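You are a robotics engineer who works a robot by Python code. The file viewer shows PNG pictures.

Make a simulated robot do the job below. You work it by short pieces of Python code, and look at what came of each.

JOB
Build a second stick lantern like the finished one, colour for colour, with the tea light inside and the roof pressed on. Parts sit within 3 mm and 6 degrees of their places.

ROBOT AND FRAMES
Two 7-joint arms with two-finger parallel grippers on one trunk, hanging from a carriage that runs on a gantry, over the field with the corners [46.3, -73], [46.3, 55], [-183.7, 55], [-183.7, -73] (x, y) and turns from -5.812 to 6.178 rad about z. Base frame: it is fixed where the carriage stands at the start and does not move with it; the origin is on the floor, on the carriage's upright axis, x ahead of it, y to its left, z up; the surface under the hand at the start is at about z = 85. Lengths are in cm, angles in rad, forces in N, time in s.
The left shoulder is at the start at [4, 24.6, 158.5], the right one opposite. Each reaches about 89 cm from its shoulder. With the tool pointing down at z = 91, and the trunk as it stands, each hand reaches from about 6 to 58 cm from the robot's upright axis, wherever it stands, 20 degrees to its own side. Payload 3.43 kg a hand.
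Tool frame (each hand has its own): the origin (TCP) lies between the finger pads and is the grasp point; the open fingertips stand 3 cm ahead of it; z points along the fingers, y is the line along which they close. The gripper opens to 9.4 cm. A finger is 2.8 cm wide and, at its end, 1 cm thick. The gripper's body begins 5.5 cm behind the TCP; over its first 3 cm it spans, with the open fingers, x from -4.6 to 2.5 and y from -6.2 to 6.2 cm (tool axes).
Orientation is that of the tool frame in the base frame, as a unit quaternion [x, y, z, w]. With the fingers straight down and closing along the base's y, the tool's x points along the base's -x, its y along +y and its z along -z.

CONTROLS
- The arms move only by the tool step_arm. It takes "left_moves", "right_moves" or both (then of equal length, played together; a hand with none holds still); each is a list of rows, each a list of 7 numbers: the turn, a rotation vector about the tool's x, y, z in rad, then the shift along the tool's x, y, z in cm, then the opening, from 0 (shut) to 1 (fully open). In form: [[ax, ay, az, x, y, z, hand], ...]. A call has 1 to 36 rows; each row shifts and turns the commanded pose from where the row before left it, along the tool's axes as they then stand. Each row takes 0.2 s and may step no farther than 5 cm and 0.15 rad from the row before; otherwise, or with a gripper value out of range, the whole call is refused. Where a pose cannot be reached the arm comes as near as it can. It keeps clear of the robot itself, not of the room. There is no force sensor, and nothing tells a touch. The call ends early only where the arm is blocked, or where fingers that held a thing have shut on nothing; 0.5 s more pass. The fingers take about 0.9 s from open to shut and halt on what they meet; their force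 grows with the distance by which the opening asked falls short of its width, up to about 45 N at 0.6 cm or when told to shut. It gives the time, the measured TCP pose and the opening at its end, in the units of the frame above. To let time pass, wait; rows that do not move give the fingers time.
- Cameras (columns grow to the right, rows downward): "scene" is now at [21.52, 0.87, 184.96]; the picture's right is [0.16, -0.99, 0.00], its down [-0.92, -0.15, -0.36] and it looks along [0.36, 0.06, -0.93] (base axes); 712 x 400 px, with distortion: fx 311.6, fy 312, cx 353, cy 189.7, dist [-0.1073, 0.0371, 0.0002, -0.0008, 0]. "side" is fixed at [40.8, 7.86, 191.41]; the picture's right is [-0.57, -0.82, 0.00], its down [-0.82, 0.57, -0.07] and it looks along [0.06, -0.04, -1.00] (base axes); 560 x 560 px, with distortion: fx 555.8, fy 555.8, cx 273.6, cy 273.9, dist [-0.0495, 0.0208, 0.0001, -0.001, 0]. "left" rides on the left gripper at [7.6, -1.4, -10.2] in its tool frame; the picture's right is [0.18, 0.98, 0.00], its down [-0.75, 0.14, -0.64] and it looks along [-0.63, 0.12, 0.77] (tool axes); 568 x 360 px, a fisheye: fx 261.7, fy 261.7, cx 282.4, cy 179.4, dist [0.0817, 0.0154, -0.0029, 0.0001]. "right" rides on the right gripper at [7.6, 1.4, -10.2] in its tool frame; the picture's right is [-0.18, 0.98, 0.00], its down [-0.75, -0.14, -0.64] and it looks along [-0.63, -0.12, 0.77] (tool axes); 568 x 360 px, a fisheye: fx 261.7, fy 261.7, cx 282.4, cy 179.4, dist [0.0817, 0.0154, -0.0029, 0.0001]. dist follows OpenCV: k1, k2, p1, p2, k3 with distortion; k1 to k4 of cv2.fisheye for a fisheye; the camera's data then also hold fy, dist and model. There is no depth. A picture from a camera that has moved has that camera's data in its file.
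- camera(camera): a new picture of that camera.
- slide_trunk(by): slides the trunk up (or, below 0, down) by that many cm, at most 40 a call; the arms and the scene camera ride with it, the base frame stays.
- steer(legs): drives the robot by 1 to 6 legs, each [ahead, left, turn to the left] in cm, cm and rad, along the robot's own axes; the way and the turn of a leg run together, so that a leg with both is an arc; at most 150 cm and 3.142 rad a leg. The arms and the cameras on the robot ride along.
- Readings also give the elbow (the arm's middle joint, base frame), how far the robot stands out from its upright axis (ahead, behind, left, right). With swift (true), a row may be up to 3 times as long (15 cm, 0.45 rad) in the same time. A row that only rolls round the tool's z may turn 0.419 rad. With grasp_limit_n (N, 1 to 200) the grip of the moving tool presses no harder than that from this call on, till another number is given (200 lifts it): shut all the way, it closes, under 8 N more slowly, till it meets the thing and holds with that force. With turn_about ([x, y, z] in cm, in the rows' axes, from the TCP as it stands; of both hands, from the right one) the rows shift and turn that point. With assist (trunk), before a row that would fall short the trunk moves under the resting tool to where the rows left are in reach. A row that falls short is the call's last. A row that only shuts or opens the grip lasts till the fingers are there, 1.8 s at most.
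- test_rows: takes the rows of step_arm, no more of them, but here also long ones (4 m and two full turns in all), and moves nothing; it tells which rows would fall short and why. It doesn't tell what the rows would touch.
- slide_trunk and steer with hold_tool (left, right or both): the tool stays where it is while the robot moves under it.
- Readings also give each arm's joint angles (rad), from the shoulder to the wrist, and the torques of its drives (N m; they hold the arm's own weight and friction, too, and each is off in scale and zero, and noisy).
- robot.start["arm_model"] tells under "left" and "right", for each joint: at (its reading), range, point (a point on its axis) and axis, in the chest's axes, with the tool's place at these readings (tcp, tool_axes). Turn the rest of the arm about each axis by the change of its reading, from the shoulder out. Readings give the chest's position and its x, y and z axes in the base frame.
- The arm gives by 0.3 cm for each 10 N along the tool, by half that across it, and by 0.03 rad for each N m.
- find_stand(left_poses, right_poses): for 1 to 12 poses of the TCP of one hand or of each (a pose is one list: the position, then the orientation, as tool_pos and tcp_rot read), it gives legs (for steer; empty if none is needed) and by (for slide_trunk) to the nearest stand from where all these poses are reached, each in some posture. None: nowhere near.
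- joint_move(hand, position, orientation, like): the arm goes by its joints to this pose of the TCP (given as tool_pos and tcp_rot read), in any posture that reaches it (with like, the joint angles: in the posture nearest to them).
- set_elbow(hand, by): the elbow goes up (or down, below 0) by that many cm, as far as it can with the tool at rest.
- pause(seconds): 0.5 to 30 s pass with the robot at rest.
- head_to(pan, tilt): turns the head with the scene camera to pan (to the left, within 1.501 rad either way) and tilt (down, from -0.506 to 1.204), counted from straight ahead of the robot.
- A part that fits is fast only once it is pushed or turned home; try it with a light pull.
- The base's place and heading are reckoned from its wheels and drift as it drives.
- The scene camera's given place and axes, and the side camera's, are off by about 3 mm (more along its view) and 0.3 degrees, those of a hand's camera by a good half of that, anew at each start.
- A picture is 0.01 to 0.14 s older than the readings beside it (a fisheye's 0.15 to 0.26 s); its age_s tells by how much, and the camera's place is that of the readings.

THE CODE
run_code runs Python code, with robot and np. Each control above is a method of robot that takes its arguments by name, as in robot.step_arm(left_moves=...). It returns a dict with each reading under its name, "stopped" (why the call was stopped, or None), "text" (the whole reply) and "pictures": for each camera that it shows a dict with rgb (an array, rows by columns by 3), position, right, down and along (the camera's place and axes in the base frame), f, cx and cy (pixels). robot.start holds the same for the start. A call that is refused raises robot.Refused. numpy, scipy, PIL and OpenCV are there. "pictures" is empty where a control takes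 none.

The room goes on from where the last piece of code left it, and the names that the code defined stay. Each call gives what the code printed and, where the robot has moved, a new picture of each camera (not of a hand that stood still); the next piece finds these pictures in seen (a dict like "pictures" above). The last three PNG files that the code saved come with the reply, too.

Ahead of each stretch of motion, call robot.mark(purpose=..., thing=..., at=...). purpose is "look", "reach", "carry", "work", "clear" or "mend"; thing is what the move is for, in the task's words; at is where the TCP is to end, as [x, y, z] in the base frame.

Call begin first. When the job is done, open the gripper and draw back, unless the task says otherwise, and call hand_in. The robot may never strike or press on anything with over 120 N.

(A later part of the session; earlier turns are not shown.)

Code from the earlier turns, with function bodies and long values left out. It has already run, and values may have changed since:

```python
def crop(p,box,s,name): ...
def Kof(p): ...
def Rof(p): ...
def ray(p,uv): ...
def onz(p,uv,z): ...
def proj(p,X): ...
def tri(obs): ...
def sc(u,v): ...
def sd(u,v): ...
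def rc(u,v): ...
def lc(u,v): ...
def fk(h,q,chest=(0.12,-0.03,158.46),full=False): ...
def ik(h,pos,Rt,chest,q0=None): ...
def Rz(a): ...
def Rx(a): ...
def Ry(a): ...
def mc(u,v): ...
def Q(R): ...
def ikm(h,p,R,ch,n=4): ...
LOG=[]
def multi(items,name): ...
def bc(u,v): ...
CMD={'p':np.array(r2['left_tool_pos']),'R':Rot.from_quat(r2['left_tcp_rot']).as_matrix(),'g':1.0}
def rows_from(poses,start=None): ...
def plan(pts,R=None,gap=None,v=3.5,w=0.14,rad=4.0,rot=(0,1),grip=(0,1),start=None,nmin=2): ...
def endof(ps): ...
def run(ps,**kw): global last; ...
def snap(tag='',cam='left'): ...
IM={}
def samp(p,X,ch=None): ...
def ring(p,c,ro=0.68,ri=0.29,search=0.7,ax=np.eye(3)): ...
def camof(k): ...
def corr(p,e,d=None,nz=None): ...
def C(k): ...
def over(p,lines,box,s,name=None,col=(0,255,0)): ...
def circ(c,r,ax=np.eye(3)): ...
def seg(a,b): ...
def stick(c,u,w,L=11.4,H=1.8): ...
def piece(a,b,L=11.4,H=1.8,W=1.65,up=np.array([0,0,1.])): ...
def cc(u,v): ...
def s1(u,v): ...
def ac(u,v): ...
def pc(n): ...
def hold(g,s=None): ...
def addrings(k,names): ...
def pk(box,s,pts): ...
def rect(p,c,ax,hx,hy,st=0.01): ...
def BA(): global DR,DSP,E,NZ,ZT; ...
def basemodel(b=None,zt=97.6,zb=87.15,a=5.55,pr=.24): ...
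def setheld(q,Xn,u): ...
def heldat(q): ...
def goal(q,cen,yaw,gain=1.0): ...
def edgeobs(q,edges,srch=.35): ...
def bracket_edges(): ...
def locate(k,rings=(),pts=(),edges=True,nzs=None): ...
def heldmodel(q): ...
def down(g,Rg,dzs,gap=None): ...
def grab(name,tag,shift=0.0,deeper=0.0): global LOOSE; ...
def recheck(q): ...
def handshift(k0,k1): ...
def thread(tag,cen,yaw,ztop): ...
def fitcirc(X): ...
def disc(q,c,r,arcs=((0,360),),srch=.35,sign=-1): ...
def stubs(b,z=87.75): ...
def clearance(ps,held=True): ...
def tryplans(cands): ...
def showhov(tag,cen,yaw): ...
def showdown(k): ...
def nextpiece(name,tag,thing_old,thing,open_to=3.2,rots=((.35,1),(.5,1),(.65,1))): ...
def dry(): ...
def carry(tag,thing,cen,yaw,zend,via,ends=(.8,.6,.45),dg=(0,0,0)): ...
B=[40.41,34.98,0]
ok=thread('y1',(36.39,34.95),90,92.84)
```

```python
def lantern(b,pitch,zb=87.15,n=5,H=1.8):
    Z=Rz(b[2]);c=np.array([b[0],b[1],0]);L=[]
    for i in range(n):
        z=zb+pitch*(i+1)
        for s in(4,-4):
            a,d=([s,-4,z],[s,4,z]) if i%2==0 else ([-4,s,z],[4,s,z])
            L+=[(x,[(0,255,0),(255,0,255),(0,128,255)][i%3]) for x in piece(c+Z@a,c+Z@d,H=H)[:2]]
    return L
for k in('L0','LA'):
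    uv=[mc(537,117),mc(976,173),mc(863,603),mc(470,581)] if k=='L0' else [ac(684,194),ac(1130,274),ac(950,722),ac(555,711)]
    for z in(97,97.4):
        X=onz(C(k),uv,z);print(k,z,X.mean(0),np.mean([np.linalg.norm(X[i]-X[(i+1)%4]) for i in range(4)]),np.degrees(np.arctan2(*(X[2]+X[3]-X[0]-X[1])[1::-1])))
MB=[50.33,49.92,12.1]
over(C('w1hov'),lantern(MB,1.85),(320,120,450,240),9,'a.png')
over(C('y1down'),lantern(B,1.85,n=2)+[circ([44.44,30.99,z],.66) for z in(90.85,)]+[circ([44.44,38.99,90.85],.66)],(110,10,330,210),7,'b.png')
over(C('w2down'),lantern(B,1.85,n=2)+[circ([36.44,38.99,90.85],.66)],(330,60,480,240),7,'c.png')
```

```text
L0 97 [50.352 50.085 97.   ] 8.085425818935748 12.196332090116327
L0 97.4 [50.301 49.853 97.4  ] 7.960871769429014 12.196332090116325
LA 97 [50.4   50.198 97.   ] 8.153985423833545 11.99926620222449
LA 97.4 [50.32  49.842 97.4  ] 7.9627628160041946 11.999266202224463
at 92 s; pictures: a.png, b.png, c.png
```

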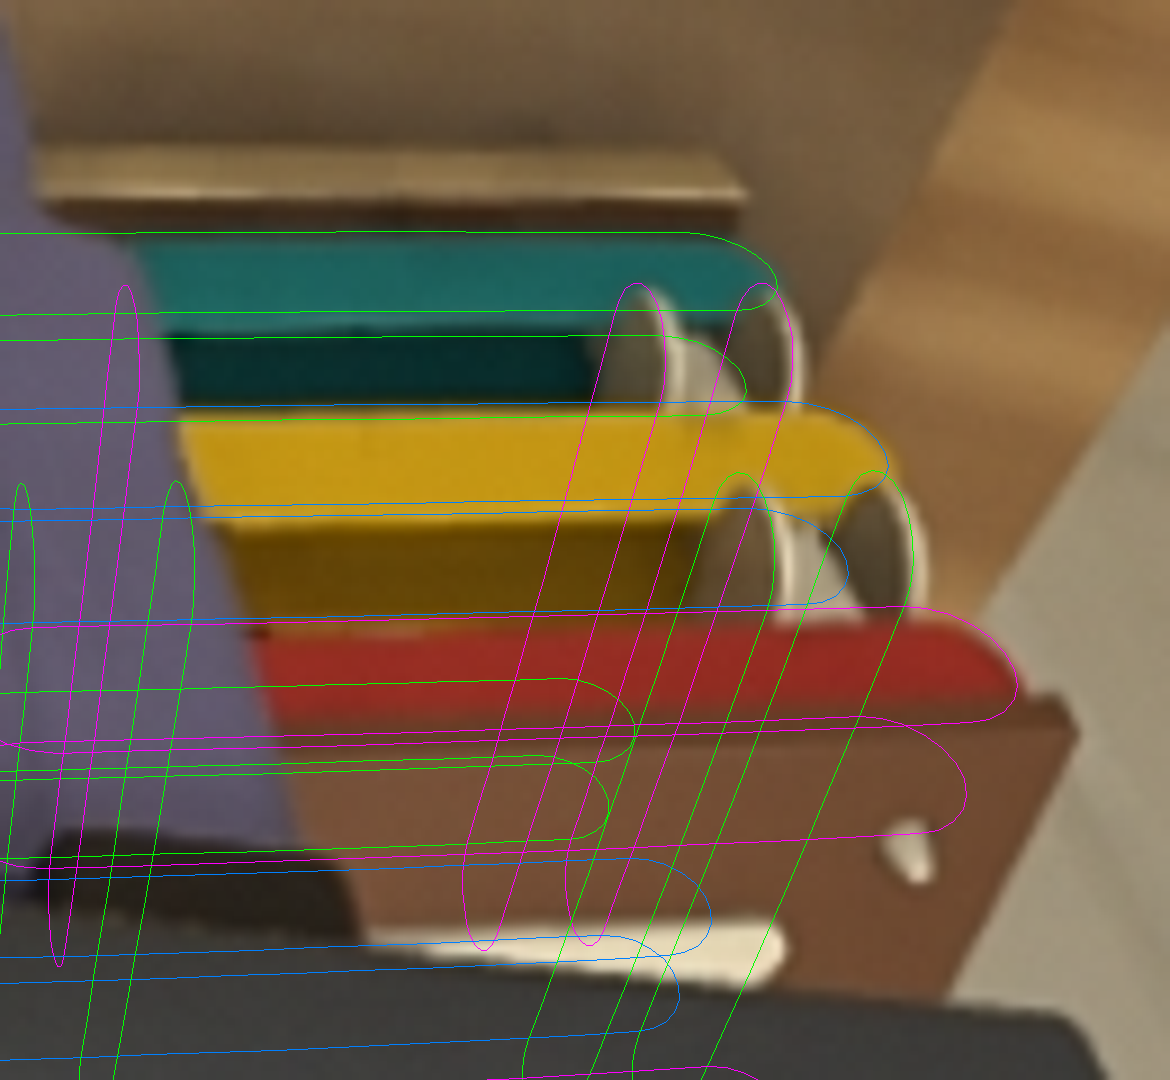

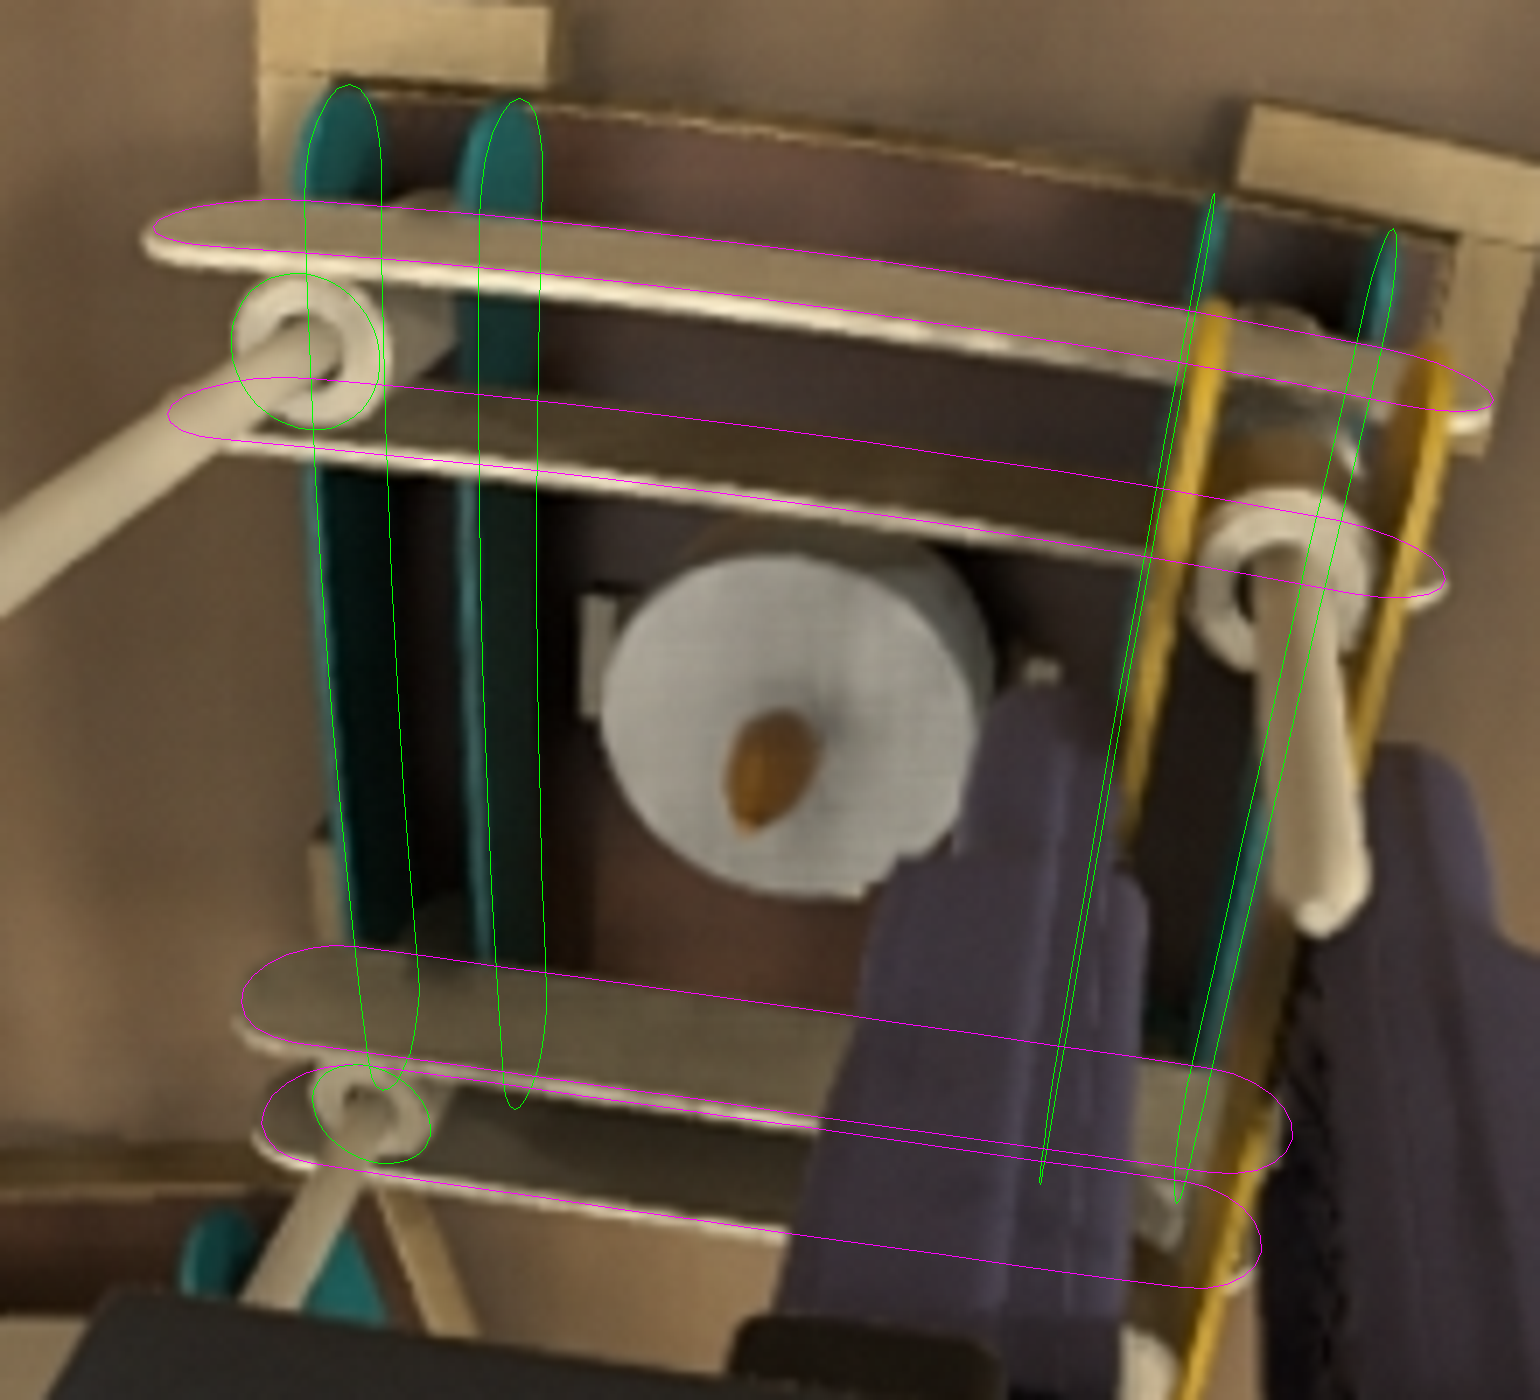

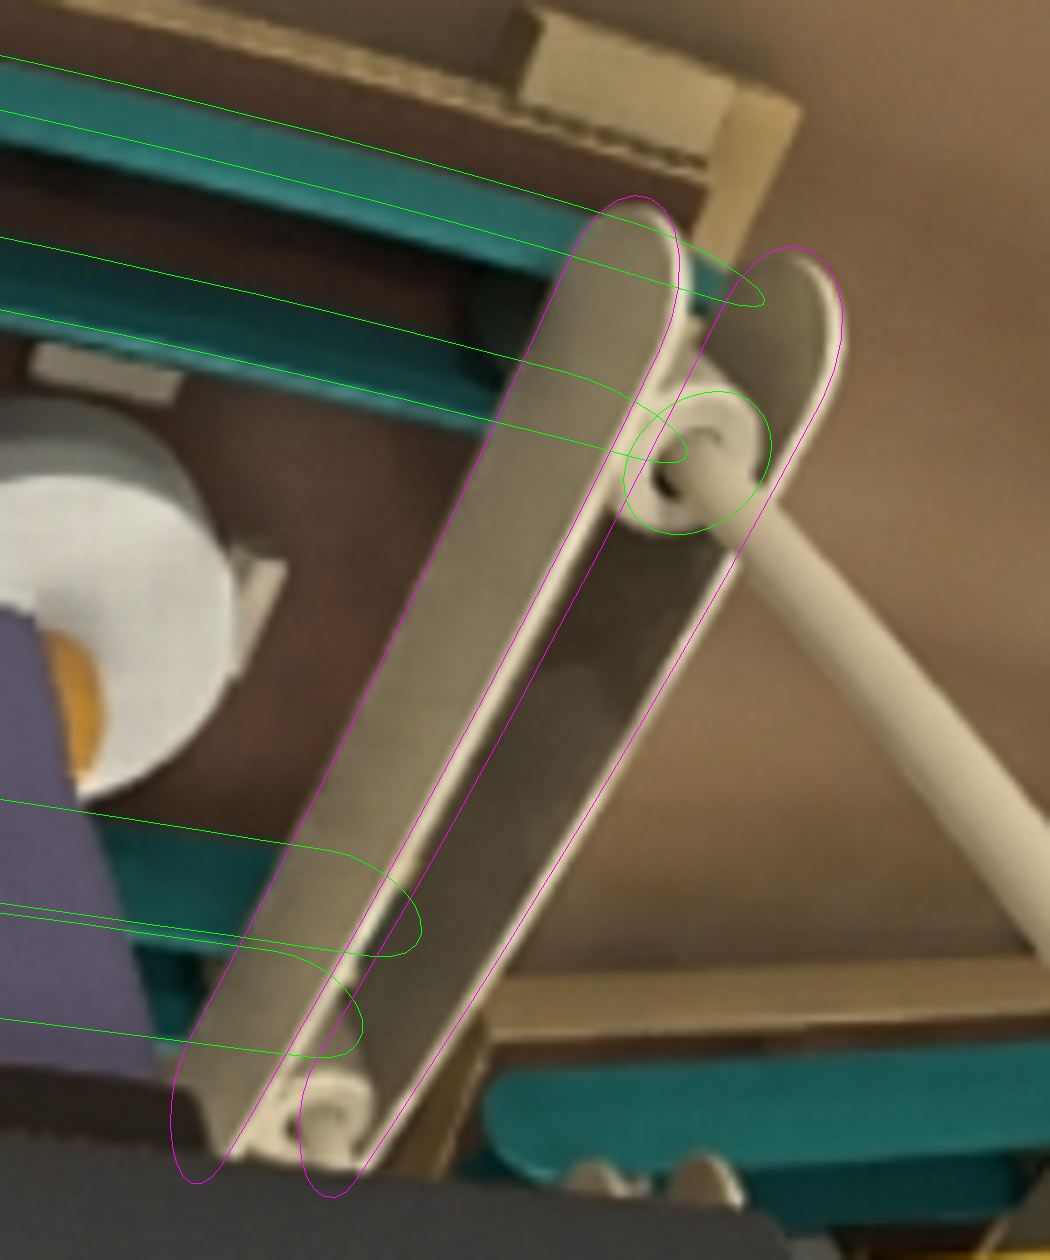

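```python
nextpiece('yel2','y2','first yellow wall piece','second yellow wall piece')
multi([(IM['y1down'],(240,40,350,230),4),(IM['y2_prevrel'],(240,40,350,230),4),(IM['y2_prevtop'],(130,0,350,220),4)],'a.png')
```

```text
13 every row is in reach
clear 1.18
t 93.1 n 1 cmd [36.538 33.844 94.709] err [0.202 0.236 0.151] rot [-0.001  0.001 -0.001] gap 3.24 stopped None
   q [1.227, 0.134, 2.133, 1.386, 1.009, -0.244, -1.546] tau [10.55, 3.56, -6.09, 1.23, -0.04, -0.04, 0.06] chest [4.01, -21.85, 149.5]
t 94.3 n 3 cmd [ 36.939  32.419 101.924] err [-0.059  0.121  0.136] rot [-0.001  0.001 -0.001] gap 3.24 stopped None
   q [1.368, 0.049, 2.04, 1.618, 1.119, -0.222, -1.66] tau [10.48, 2.69, -6.78, 0.47, 0.14, 0.09, 0.04] chest [4.01, -21.84, 149.44]
t 96.7 n 10 cmd [44.457  5.702 94.1  ] err [-0.267  0.328  0.3  ] rot [0.001 0.001 0.001] gap 3.55 stopped None
   q [1.524, -0.393, 2.562, 1.658, 0.564, -0.117, -1.22] tau [11.59, -0.08, -4.72, 0.05, 0.01, -0.12, -0.01] chest [3.99, -21.8, 149.4]
elbow [39.86, -8.75, 145.54]
at 97 s; pictures: scene, left, side, a.png
```

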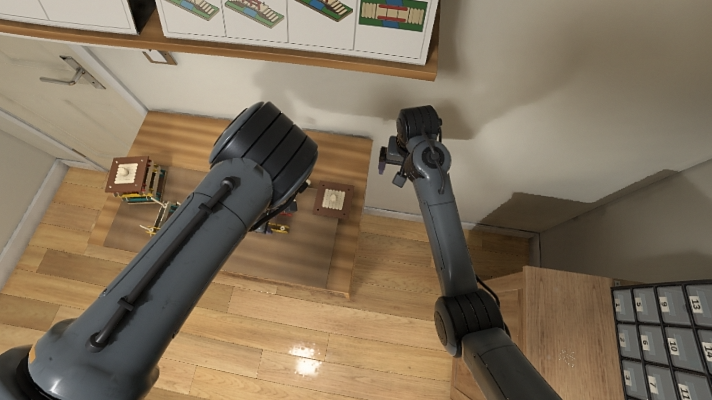

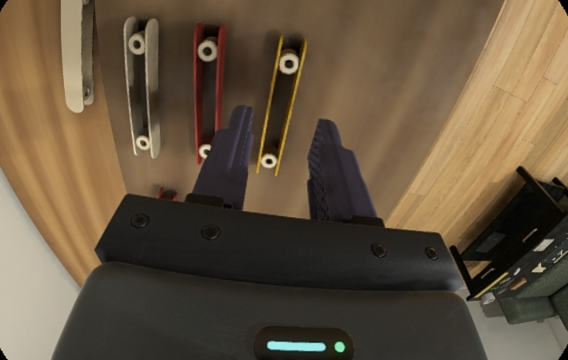

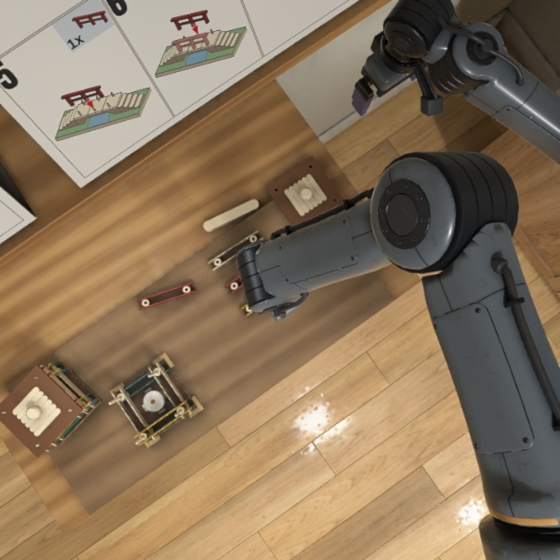

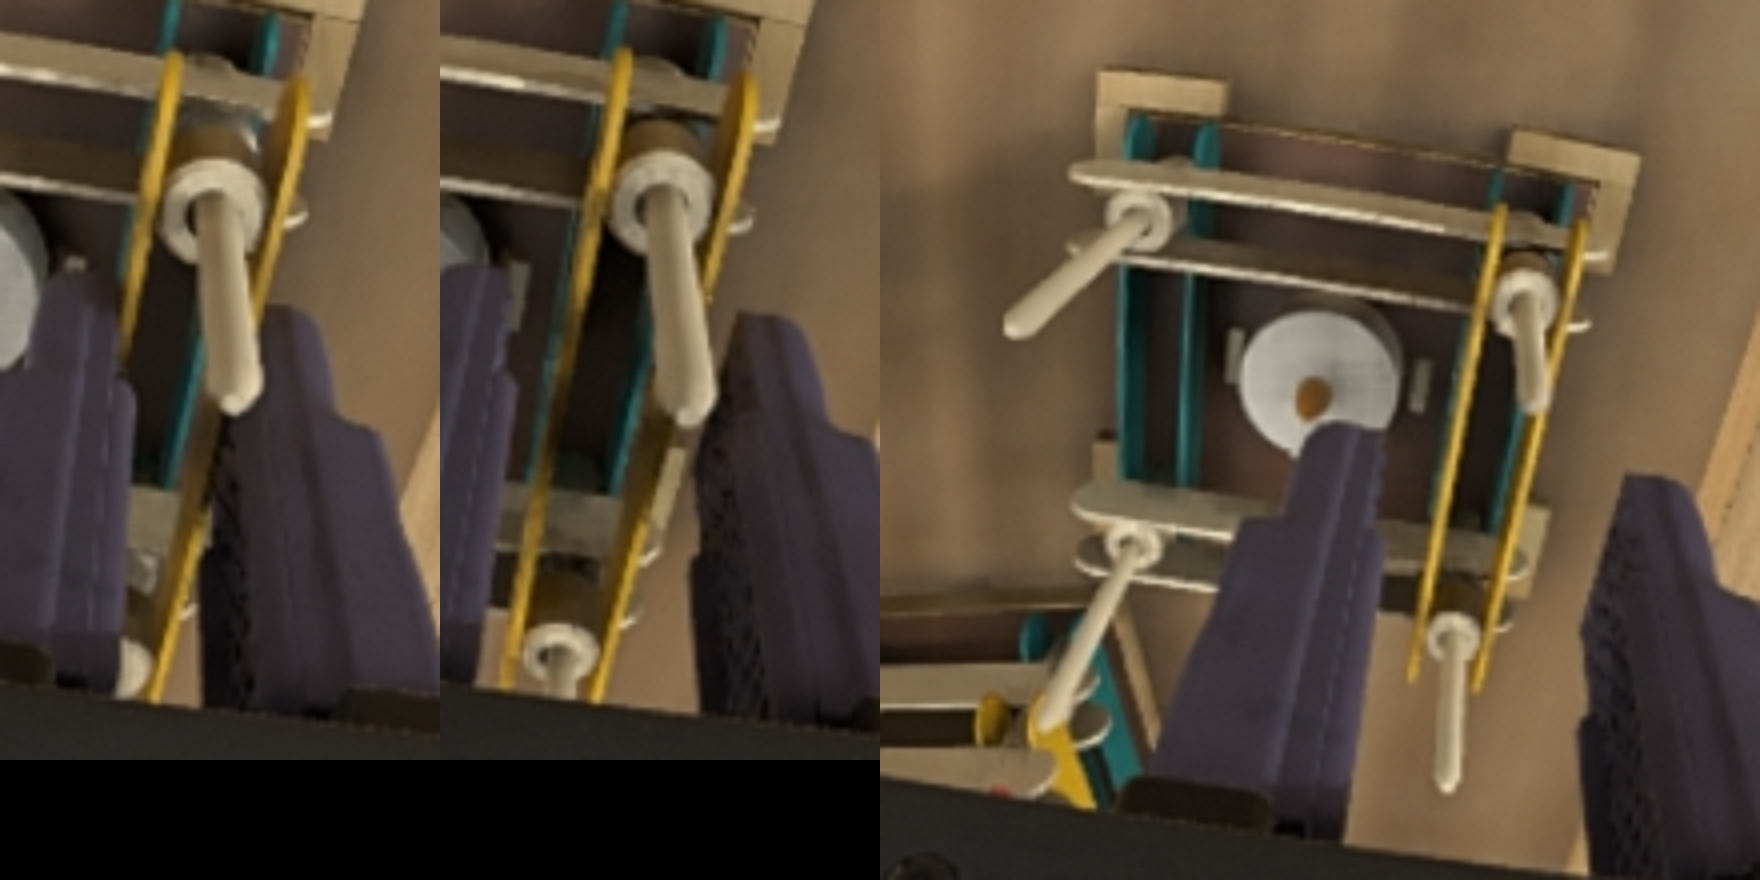

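```python
t=robot.test_rows(left_moves=rows_from(plan([CMD['p']+[.1,-.15,-4.65]],v=2.5)))['text'];print(t);assert 'every row' in t
grab('yel2','y2',deeper=.15)
B=[40.42,34.98,0]
carry('y2','second yellow wall piece',(44.39,34.96),90,94.5,(44.4,20))
```

```text
every row is in reach
locate y2pre 0 edges ['wC+', 'wC-', 'red2-', 'yel2+', 'yel2-'] nz [-0.059  0.176  0.082] [3.129 0.929 2.287] rms 0.53
seen vs map [ 0.027 -0.025  0.   ] [-0.003 -0.02   0.   ]
held centre [44.206  7.099 92.7  ] off [-0.147  0.196  4.951] yaw off 0.16 pitch 0.12
grip at [44.6    5.506 89.149]
t 99.5 n 4 cmd [44.6    5.506 89.45 ] err [-0.2    0.314  0.16 ] rot [0.001 0.001 0.002] gap 1.65 stopped None
   q [1.395, -0.356, 2.559, 1.503, 0.517, -0.105, -1.173] tau [11.68, -0.61, -4.18, -0.02, -0.02, -0.08, 0.09] chest [3.99, -21.8, 149.39]
locate y2grip 0 edges ['wC+', 'wC-', 'red2+', 'red2-'] nz [-0.156  0.092  0.005] [0.747 1.685 3.253] rms 0.54
near ring [ 0.002 -0.018  0.   ] [292.296  97.014] [0.646 0.278 0.062] 0.9148085117340088
{'n': array([ 0.484, -4.033, 12.489]), 'u': array([-0.185,  0.752,  0.633]), 'uv': array([292.296,  97.014])}
held centre [44.341  6.883 87.751] off [ -0.049 -28.077 -12.349] yaw off 0.39 pitch 0.04
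[ 44.64   33.581 101.799]
12 every row is in reach
clear 0.6
t 102.3 n 12 cmd [ 44.64   33.581 101.799] err [0.    0.209 0.081] rot [0.    0.    0.004] gap 1.64 stopped None
   q [1.447, 0.133, 2.136, 1.36, 1.009, -0.012, -1.529] tau [11.7, 0.58, -6.59, -0.64, -0.01, -0.06, 0.01] chest [4.0, -21.84, 149.53]
locate y2hov 24 edges [] nz [-0.082 -0.142  0.057] [-2.482  2.586  2.576] rms 0.33
held centre [ 44.621  34.626 100.038] off [ 0.231 -0.334  0.038] yaw off -0.22 pitch -0.19
ring moved in hand [ 0.006 -0.007  0.   ] [-0.097 -0.162] [0.64  0.288 0.063]
far ring [-0.361 -0.183  0.   ] [-0.846 -1.626  0.638] 0.462249755859375
at 102 s; pictures: scene, left, side, a.png
```

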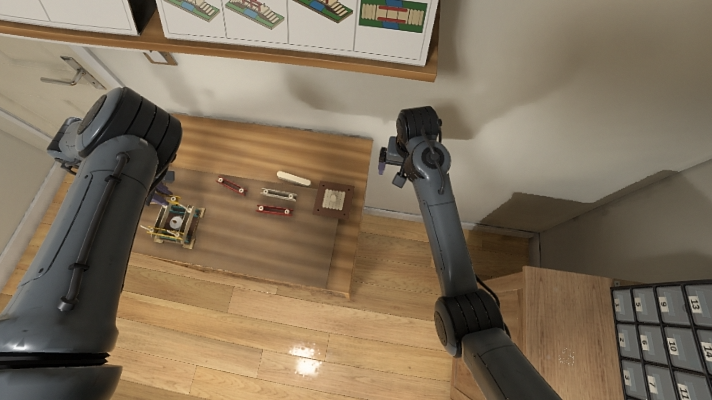

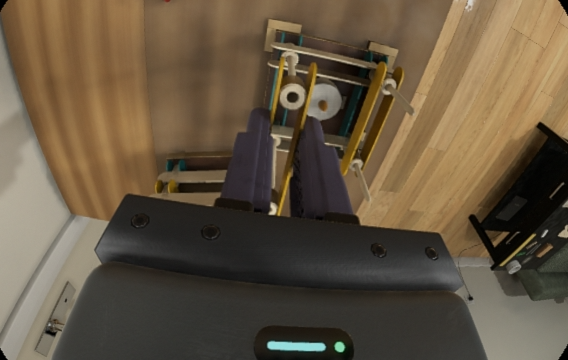

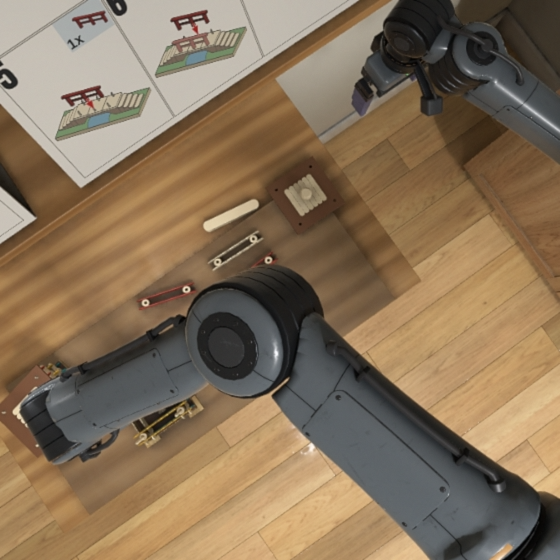

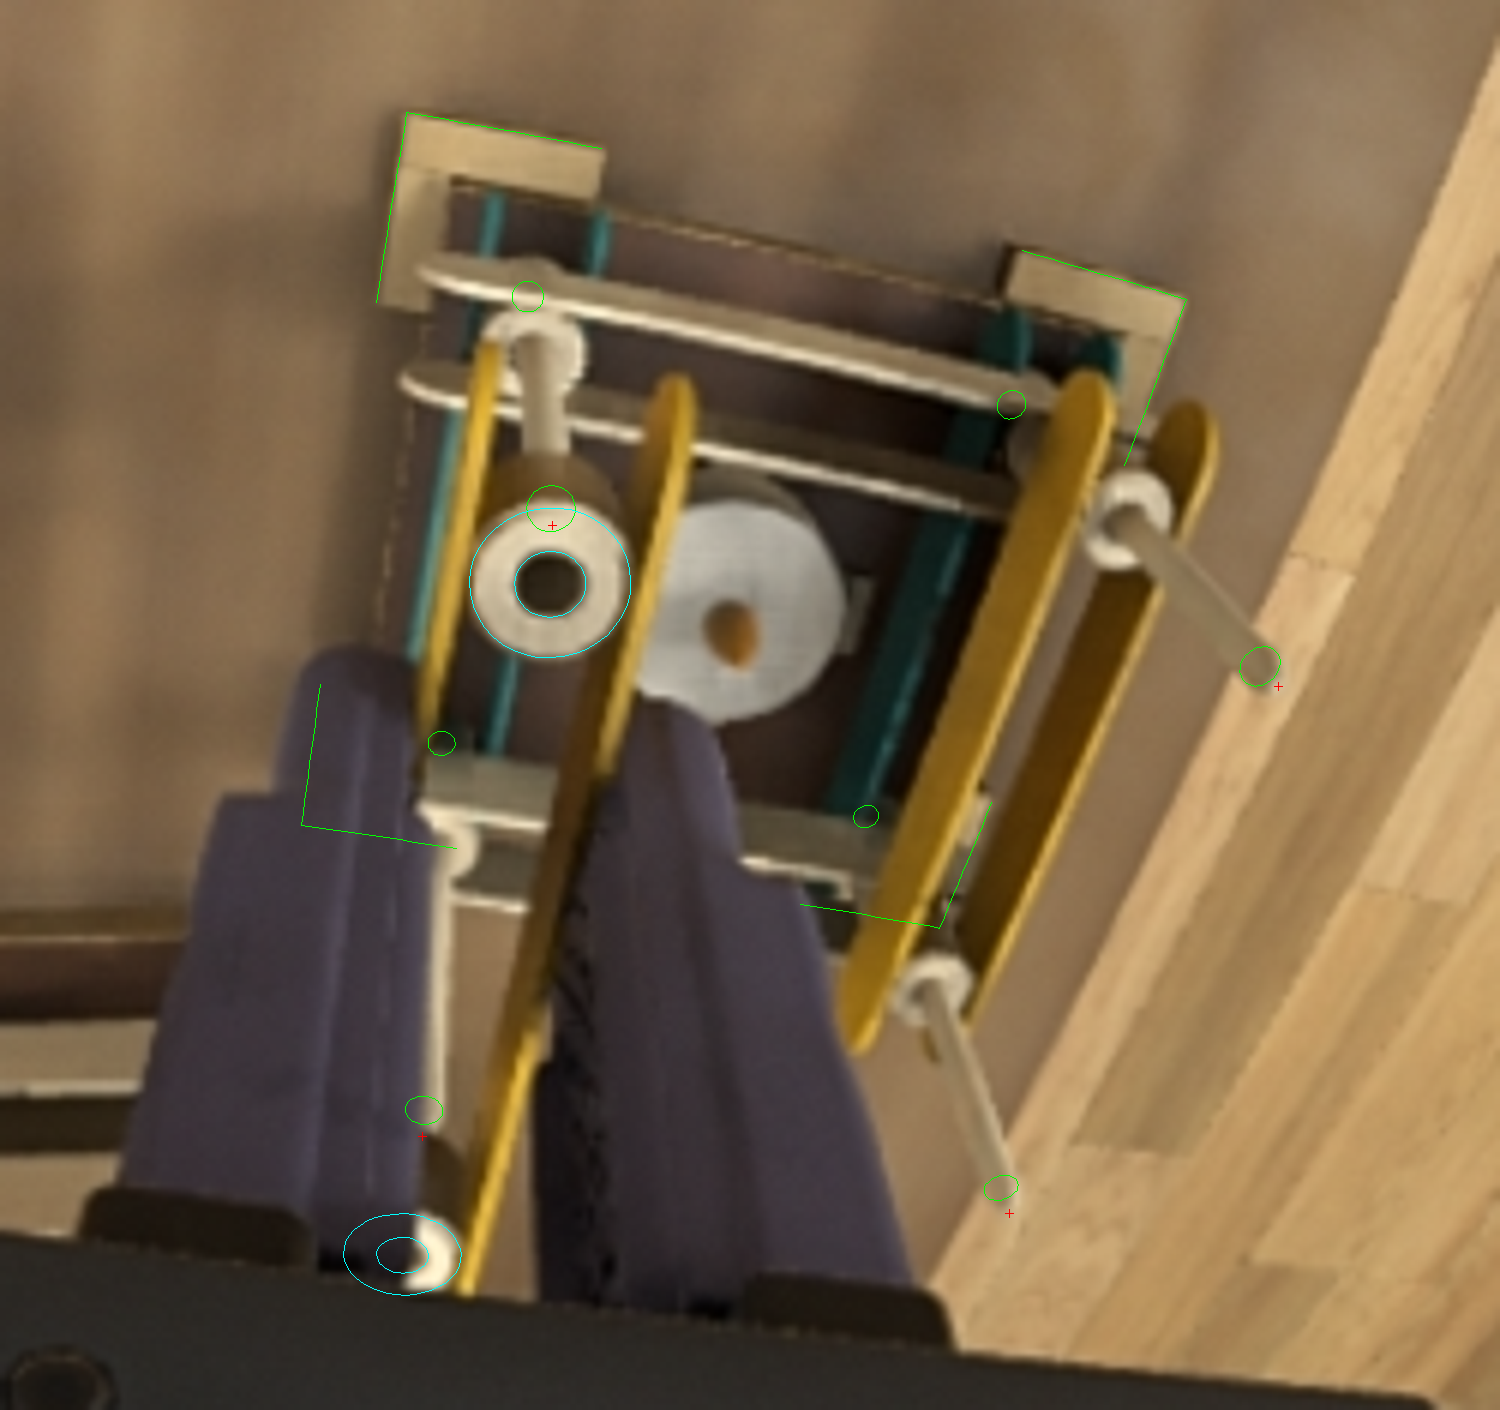

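```python
cen=(44.39,34.93)
g,Rg=goal(C('y2hov'),np.array([*cen,99.8]),90)
run([(g,Rg,0.0)]*2)
B=[40.41,34.95,0];showhov('y2',cen,90)
c,u=heldat(C('y2hov'))
def thread(tag,cen,yaw,ztop):
    q=C(tag+'hov');h=heldat(q)[0][2];g,Rg=goal(q,np.array([*cen,h]),yaw)
    zoff=h-CMD['p'][2]
    run(down(g,Rg,[h-z for z in(99.8,99.55,99.25,98.9,98.4,97.8) if z<h-.1]))
    snap(tag+'in');q=locate(tag+'in');goal(q,np.array([*cen,97.8]),yaw)
    if not handshift(tag+'hov',tag+'in'): print('CHECK');return False
    run(plan([[g[0],g[1],ztop-zoff]],v=1.5))
    snap(tag+'down');q=locate(tag+'down');goal(q,np.array([*cen,ztop]),yaw);return True
if np.linalg.norm(c[:2]-cen)<.17:
    dry();ok=thread('y2',cen,90,92.7);showdown('y2down' if ok else 'y2in')
```

```text
held centre [ 44.621  34.626 100.038] off [ 0.231 -0.304  0.238] yaw off -0.22 pitch -0.19
t 102.9 n 2 cmd [ 44.413  33.885 101.561] err [0.037 0.145 0.109] rot [ 0.001 -0.001 -0.002] gap 1.64 stopped None
   q [1.44, 0.14, 2.136, 1.353, 1.009, -0.016, -1.531] tau [11.2, 2.51, -6.17, -0.15, -0.05, -0.12, 0.0] chest [4.0, -21.85, 149.53]
locate y2hov 25 edges [] nz [-0.081  0.044 -0.009] [1.181 1.548 0.904] rms 0.26
held centre [44.418 35.227 99.877] off [ 0.028  0.297 -0.123] yaw off -0.27 pitch 0.06
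ring moved in hand [ 0.007 -0.008  0.   ] [-0.107 -0.179] [0.642 0.29  0.063]
far ring [-1.336 -9.277  0.   ] [-0.582  0.026 -0.01 ] 0.4608677327632904
at 103 s; pictures: scene, side, a.png
```

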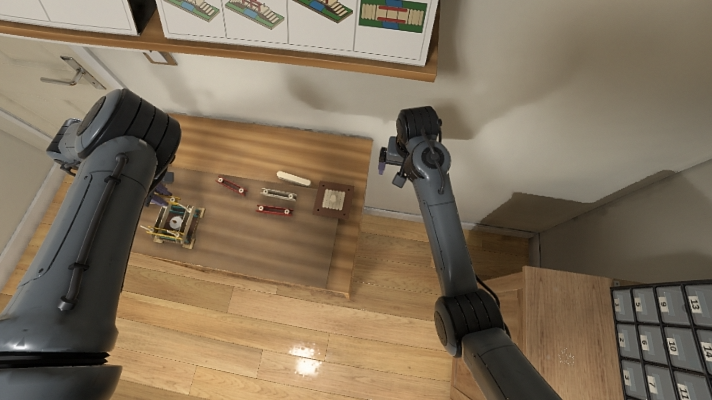

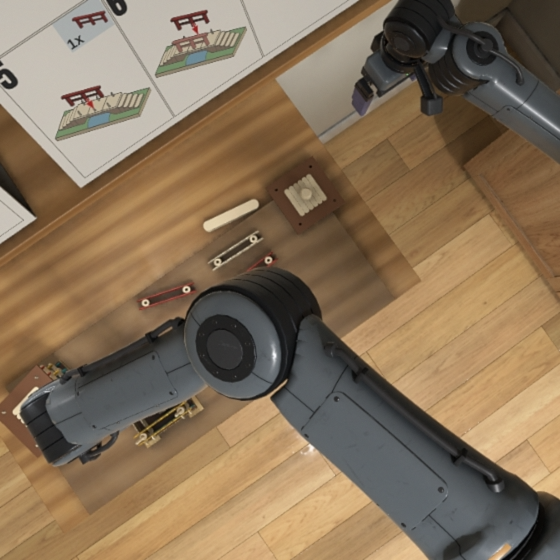

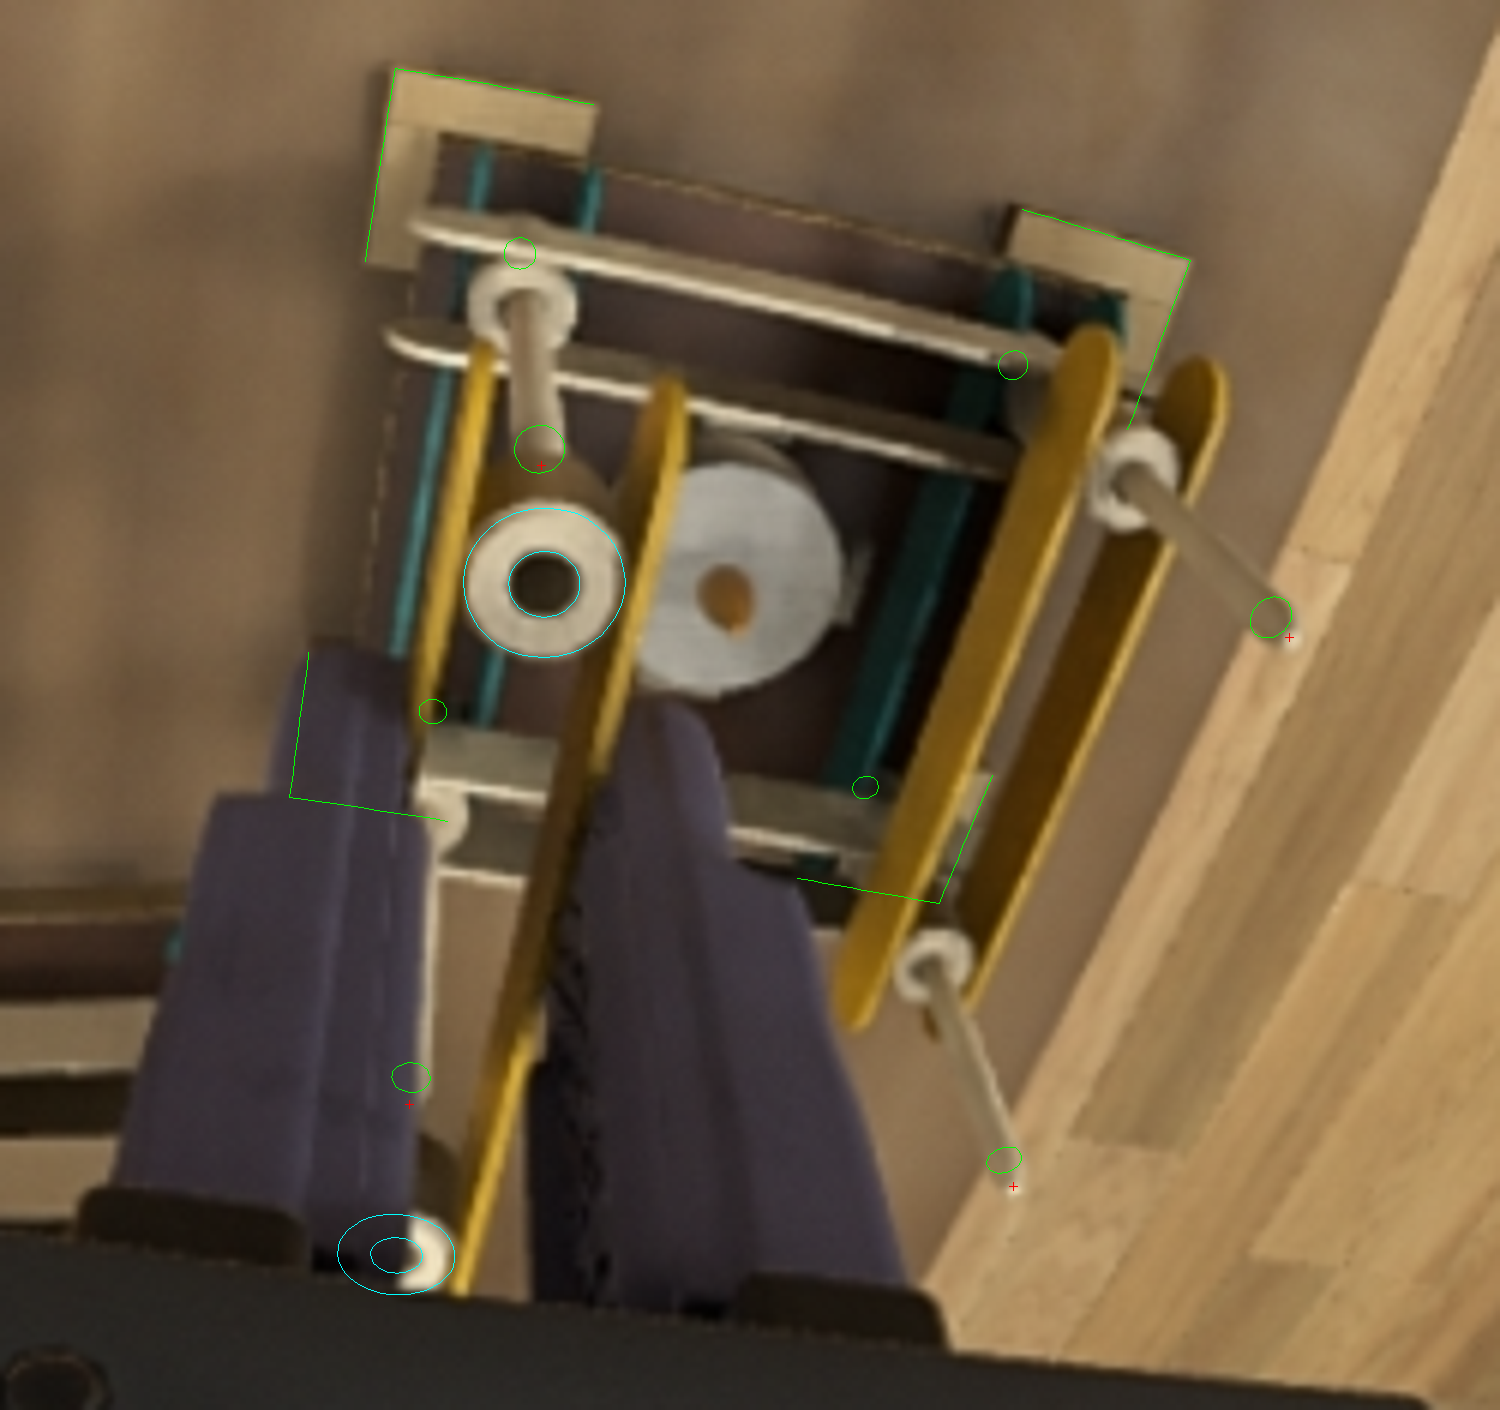

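```python
import time
time.sleep(.5)
snap('chk');q=locate('chk');goal(q,np.array([*cen,100.0]),90)
for p in LOG[-7:]:
    if 'cmd' not in p or p['model']!='fisheye': continue
    Rc=p['cmd']['R'];qq=corr(p,E['left']);pf,Rf=fk('left',p['r']['left_joint angles'],np.array(p['r']['chest position']))
    print(p['tag'],p['age_s'],'cam reading vs cmd',heldat(qq)[0]-p['cmd']['p'],'tcp',np.array(p['r']['left_tool_pos'])-p['cmd']['p'],'fk',pf-p['cmd']['p'])
for k in ('y1hov','y1in','y1down','y2pre','y2grip','y2hov','chk'):
    print(k,heldat(C(k))[0]-IM[k]['cmd']['p'])
```

```text
locate chk 24 edges [] nz [-0.082  0.047 -0.014] [1.049 1.533 1.068] rms 0.21
held centre [44.416 35.228 99.871] off [ 0.026  0.298 -0.129] yaw off -0.26 pitch 0.06
y2_prevrel 0.195 cam reading vs cmd [ 0.12   1.2   -1.691] tcp [0.202 0.236 0.151] fk [0.176 0.047 0.042]
y2_prevtop 0.198 cam reading vs cmd [-0.062  1.189 -1.801] tcp [-0.059  0.121  0.136] fk [-0.015  0.086  0.023]
y2pre 0.187 cam reading vs cmd [-0.176  1.262 -1.495] tcp [-0.267  0.328  0.3  ] fk [-0.074  0.219  0.329]
y2grip 0.211 cam reading vs cmd [-0.054  1.282 -1.712] tcp [-0.2    0.314  0.16 ] fk [-0.155  0.117  0.13 ]
y2hov 0.202 cam reading vs cmd [ 0.117  1.221 -1.799] tcp [0.    0.209 0.081] fk [0.089 0.141 0.063]
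y2hov 0.187 cam reading vs cmd [ 0.113  1.284 -1.687] tcp [0.037 0.145 0.109] fk [0.139 0.087 0.081]
chk 0.187 cam reading vs cmd [ 0.113  1.284 -1.687] tcp [0.037 0.145 0.109] fk [0.139 0.087 0.081]
y1hov [-0.149  1.291 -1.771]
y1in [-0.144  1.239 -1.739]
y1down [-0.097  1.324 -1.528]
y2pre [-0.266  1.473 -1.385]
y2grip [-0.259  1.377 -1.699]
y2hov [ 0.005  1.342 -1.684]
chk [ 0.003  1.343 -1.69 ]
at 103 s; pictures: none, as the robot has not moved
```

```python
dry()
def thread(tag,cen,yaw,ztop):
    q=C(tag+'hov');h=heldat(q)[0][2];g,Rg=goal(q,np.array([*cen,h]),yaw)
    zoff=h-CMD['p'][2]
    run(down(g,Rg,[h-z for z in(99.8,99.65,99.45,99.2,98.85,98.4,97.8) if z<h]))
    snap(tag+'in');q=locate(tag+'in');goal(q,np.array([*cen,97.8]),yaw)
    if not handshift(tag+'hov',tag+'in'): print('CHECK');return False
    run(plan([[g[0],g[1],ztop-zoff]],v=1.5))
    snap(tag+'down');q=locate(tag+'down');goal(q,np.array([*cen,ztop]),yaw);return True
ok=thread('y2',(44.38,34.94),90,92.72);showdown('y2down' if ok else 'y2in')
```

```text
every row is in reach
held centre [44.418 35.227 99.877] off [0.038 0.287 0.   ] yaw off -0.27 pitch 0.06
t 104.7 n 7 cmd [44.381 33.598 99.484] err [-0.061  0.082  0.056] rot [ 0.003 -0.003  0.001] gap 1.64 stopped None
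   q [1.398, 0.145, 2.164, 1.312, 0.979, -0.031, -1.497] tau [11.59, 2.25, -6.04, -0.57, -0.07, 0.07, 0.07] chest [4.0, -21.85, 149.53]
locate y2in 29 edges [] nz [-0.072  0.04   0.1  ] [1.881 2.682 2.156] rms 0.46
held centre [44.257 34.89  97.885] off [-0.123 -0.05   0.085] yaw off 0.33 pitch 0.12
shift in hand [(0, 0, 0.98), (0, 0, 1.0)]
t 105.9 n 5 cmd [44.381 33.598 94.404] err [-0.021  0.112  0.106] rot [ 0.003 -0.003  0.001] gap 1.64 stopped None
   q [1.269, 0.18, 2.19, 1.147, 0.941, -0.058, -1.401] tau [11.67, 3.34, -5.87, 0.35, 0.07, 0.15, 0.06] chest [3.99, -21.86, 149.51]
locate y2down 20 edges [] nz [-0.027  0.12   0.086] [ 2.061  1.291 -0.028] rms 0.54
held centre [44.267 35.002 92.777] off [-0.113  0.062  0.057] yaw off 0.18 pitch 0.02
at 106 s; pictures: scene, left, side, a.png
```

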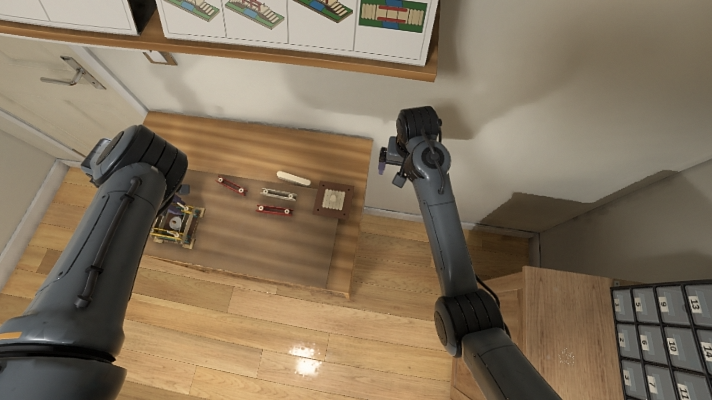

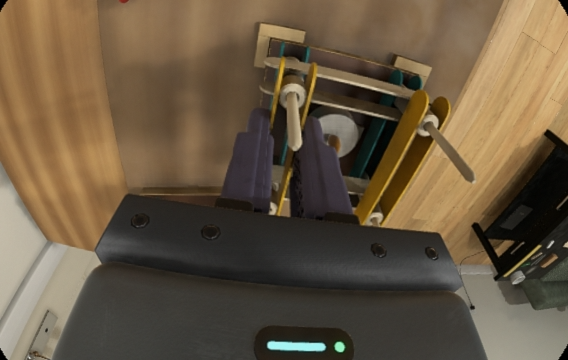

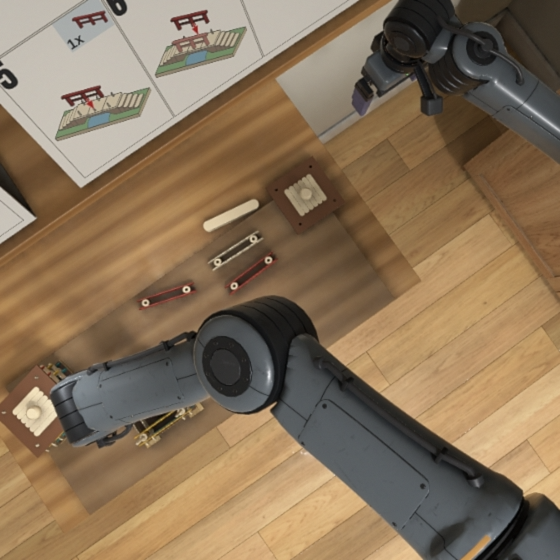

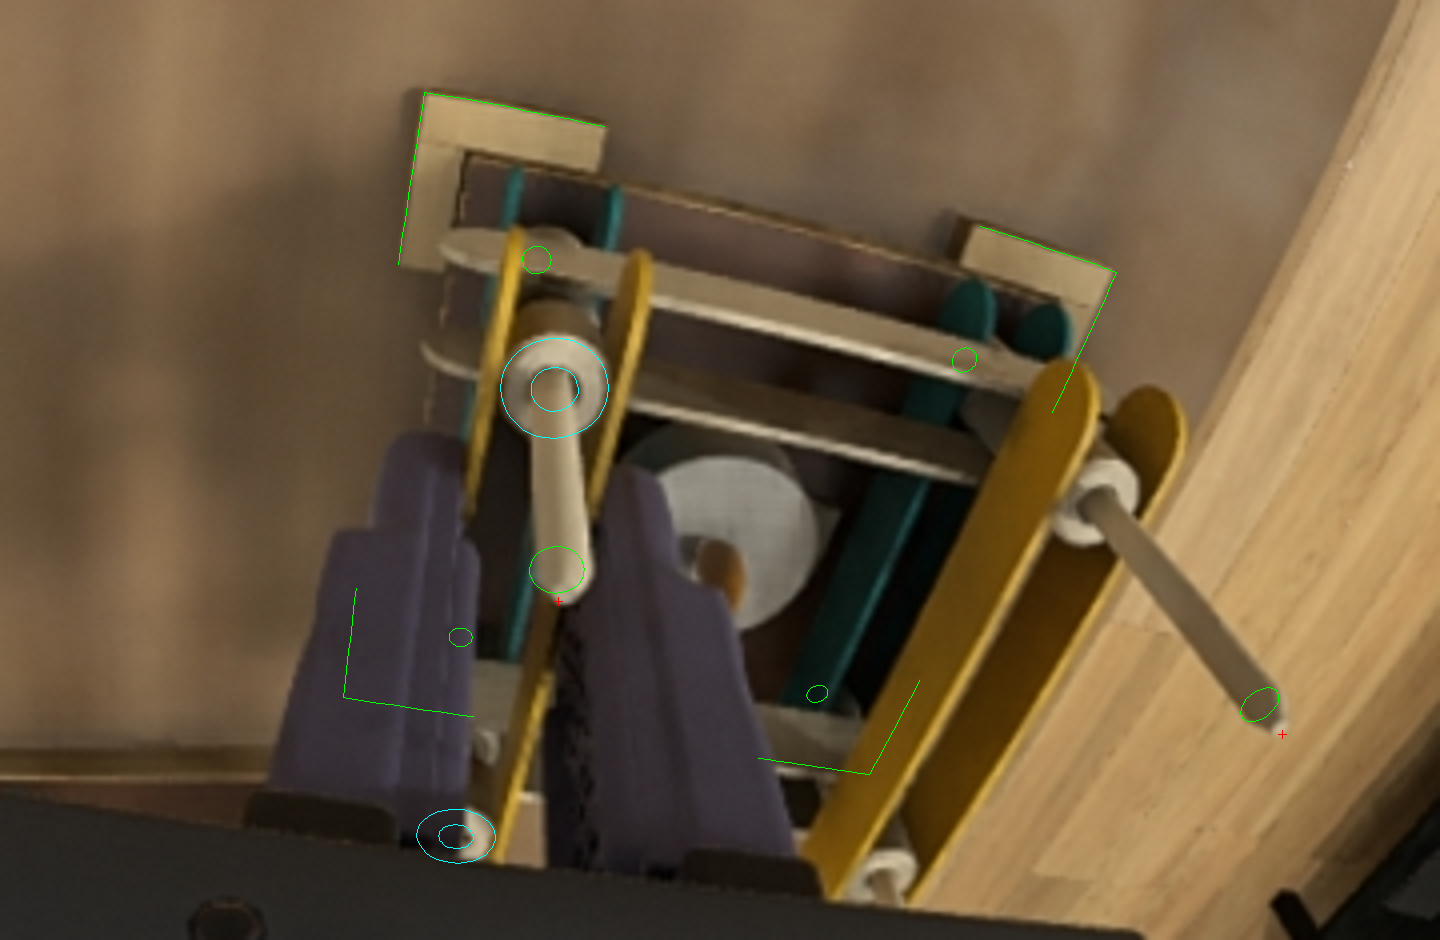

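```python
nextpiece('wC','w3','second yellow wall piece','third pale wall piece')
multi([(IM['y2down'],(240,40,350,230),4),(IM['w3_prevrel'],(240,40,350,230),4),(IM['w3_prevtop'],(230,0,450,220),4)],'a.png')
crop(IM['w3pre'],(130,0,350,200),6,'b.png')
```

```text
14 every row is in reach
clear 1.28
t 106.7 n 1 cmd [44.381 33.598 94.404] err [-0.021  0.132  0.106] rot [ 0.003 -0.003  0.001] gap 3.21 stopped None
   q [1.269, 0.18, 2.19, 1.148, 0.941, -0.058, -1.401] tau [11.62, 3.07, -5.83, -0.18, 0.0, -0.02, 0.05] chest [4.0, -21.85, 149.51]
t 107.9 n 3 cmd [ 44.639  32.91  101.667] err [-0.109  0.15   0.143] rot [ 0.003 -0.003  0.001] gap 3.21 stopped None
   q [1.408, 0.089, 2.077, 1.372, 1.056, -0.068, -1.484] tau [11.53, 2.48, -6.38, -0.45, 0.11, 0.12, 0.08] chest [4.0, -21.85, 149.51]
t 110.6 n 11 cmd [54.815  5.713 94.1  ] err [0.045 0.087 0.   ] rot [0.004 0.004 0.005] gap 3.56 stopped None
   q [1.382, -0.372, 2.302, 1.229, 0.757, 0.077, -0.986] tau [13.93, -1.07, -5.0, -1.7, -0.03, -0.09, 0.0] chest [3.99, -21.73, 149.42]
elbow [39.32, -7.23, 141.1]
at 111 s; pictures: scene, left, side, a.png, b.png
```

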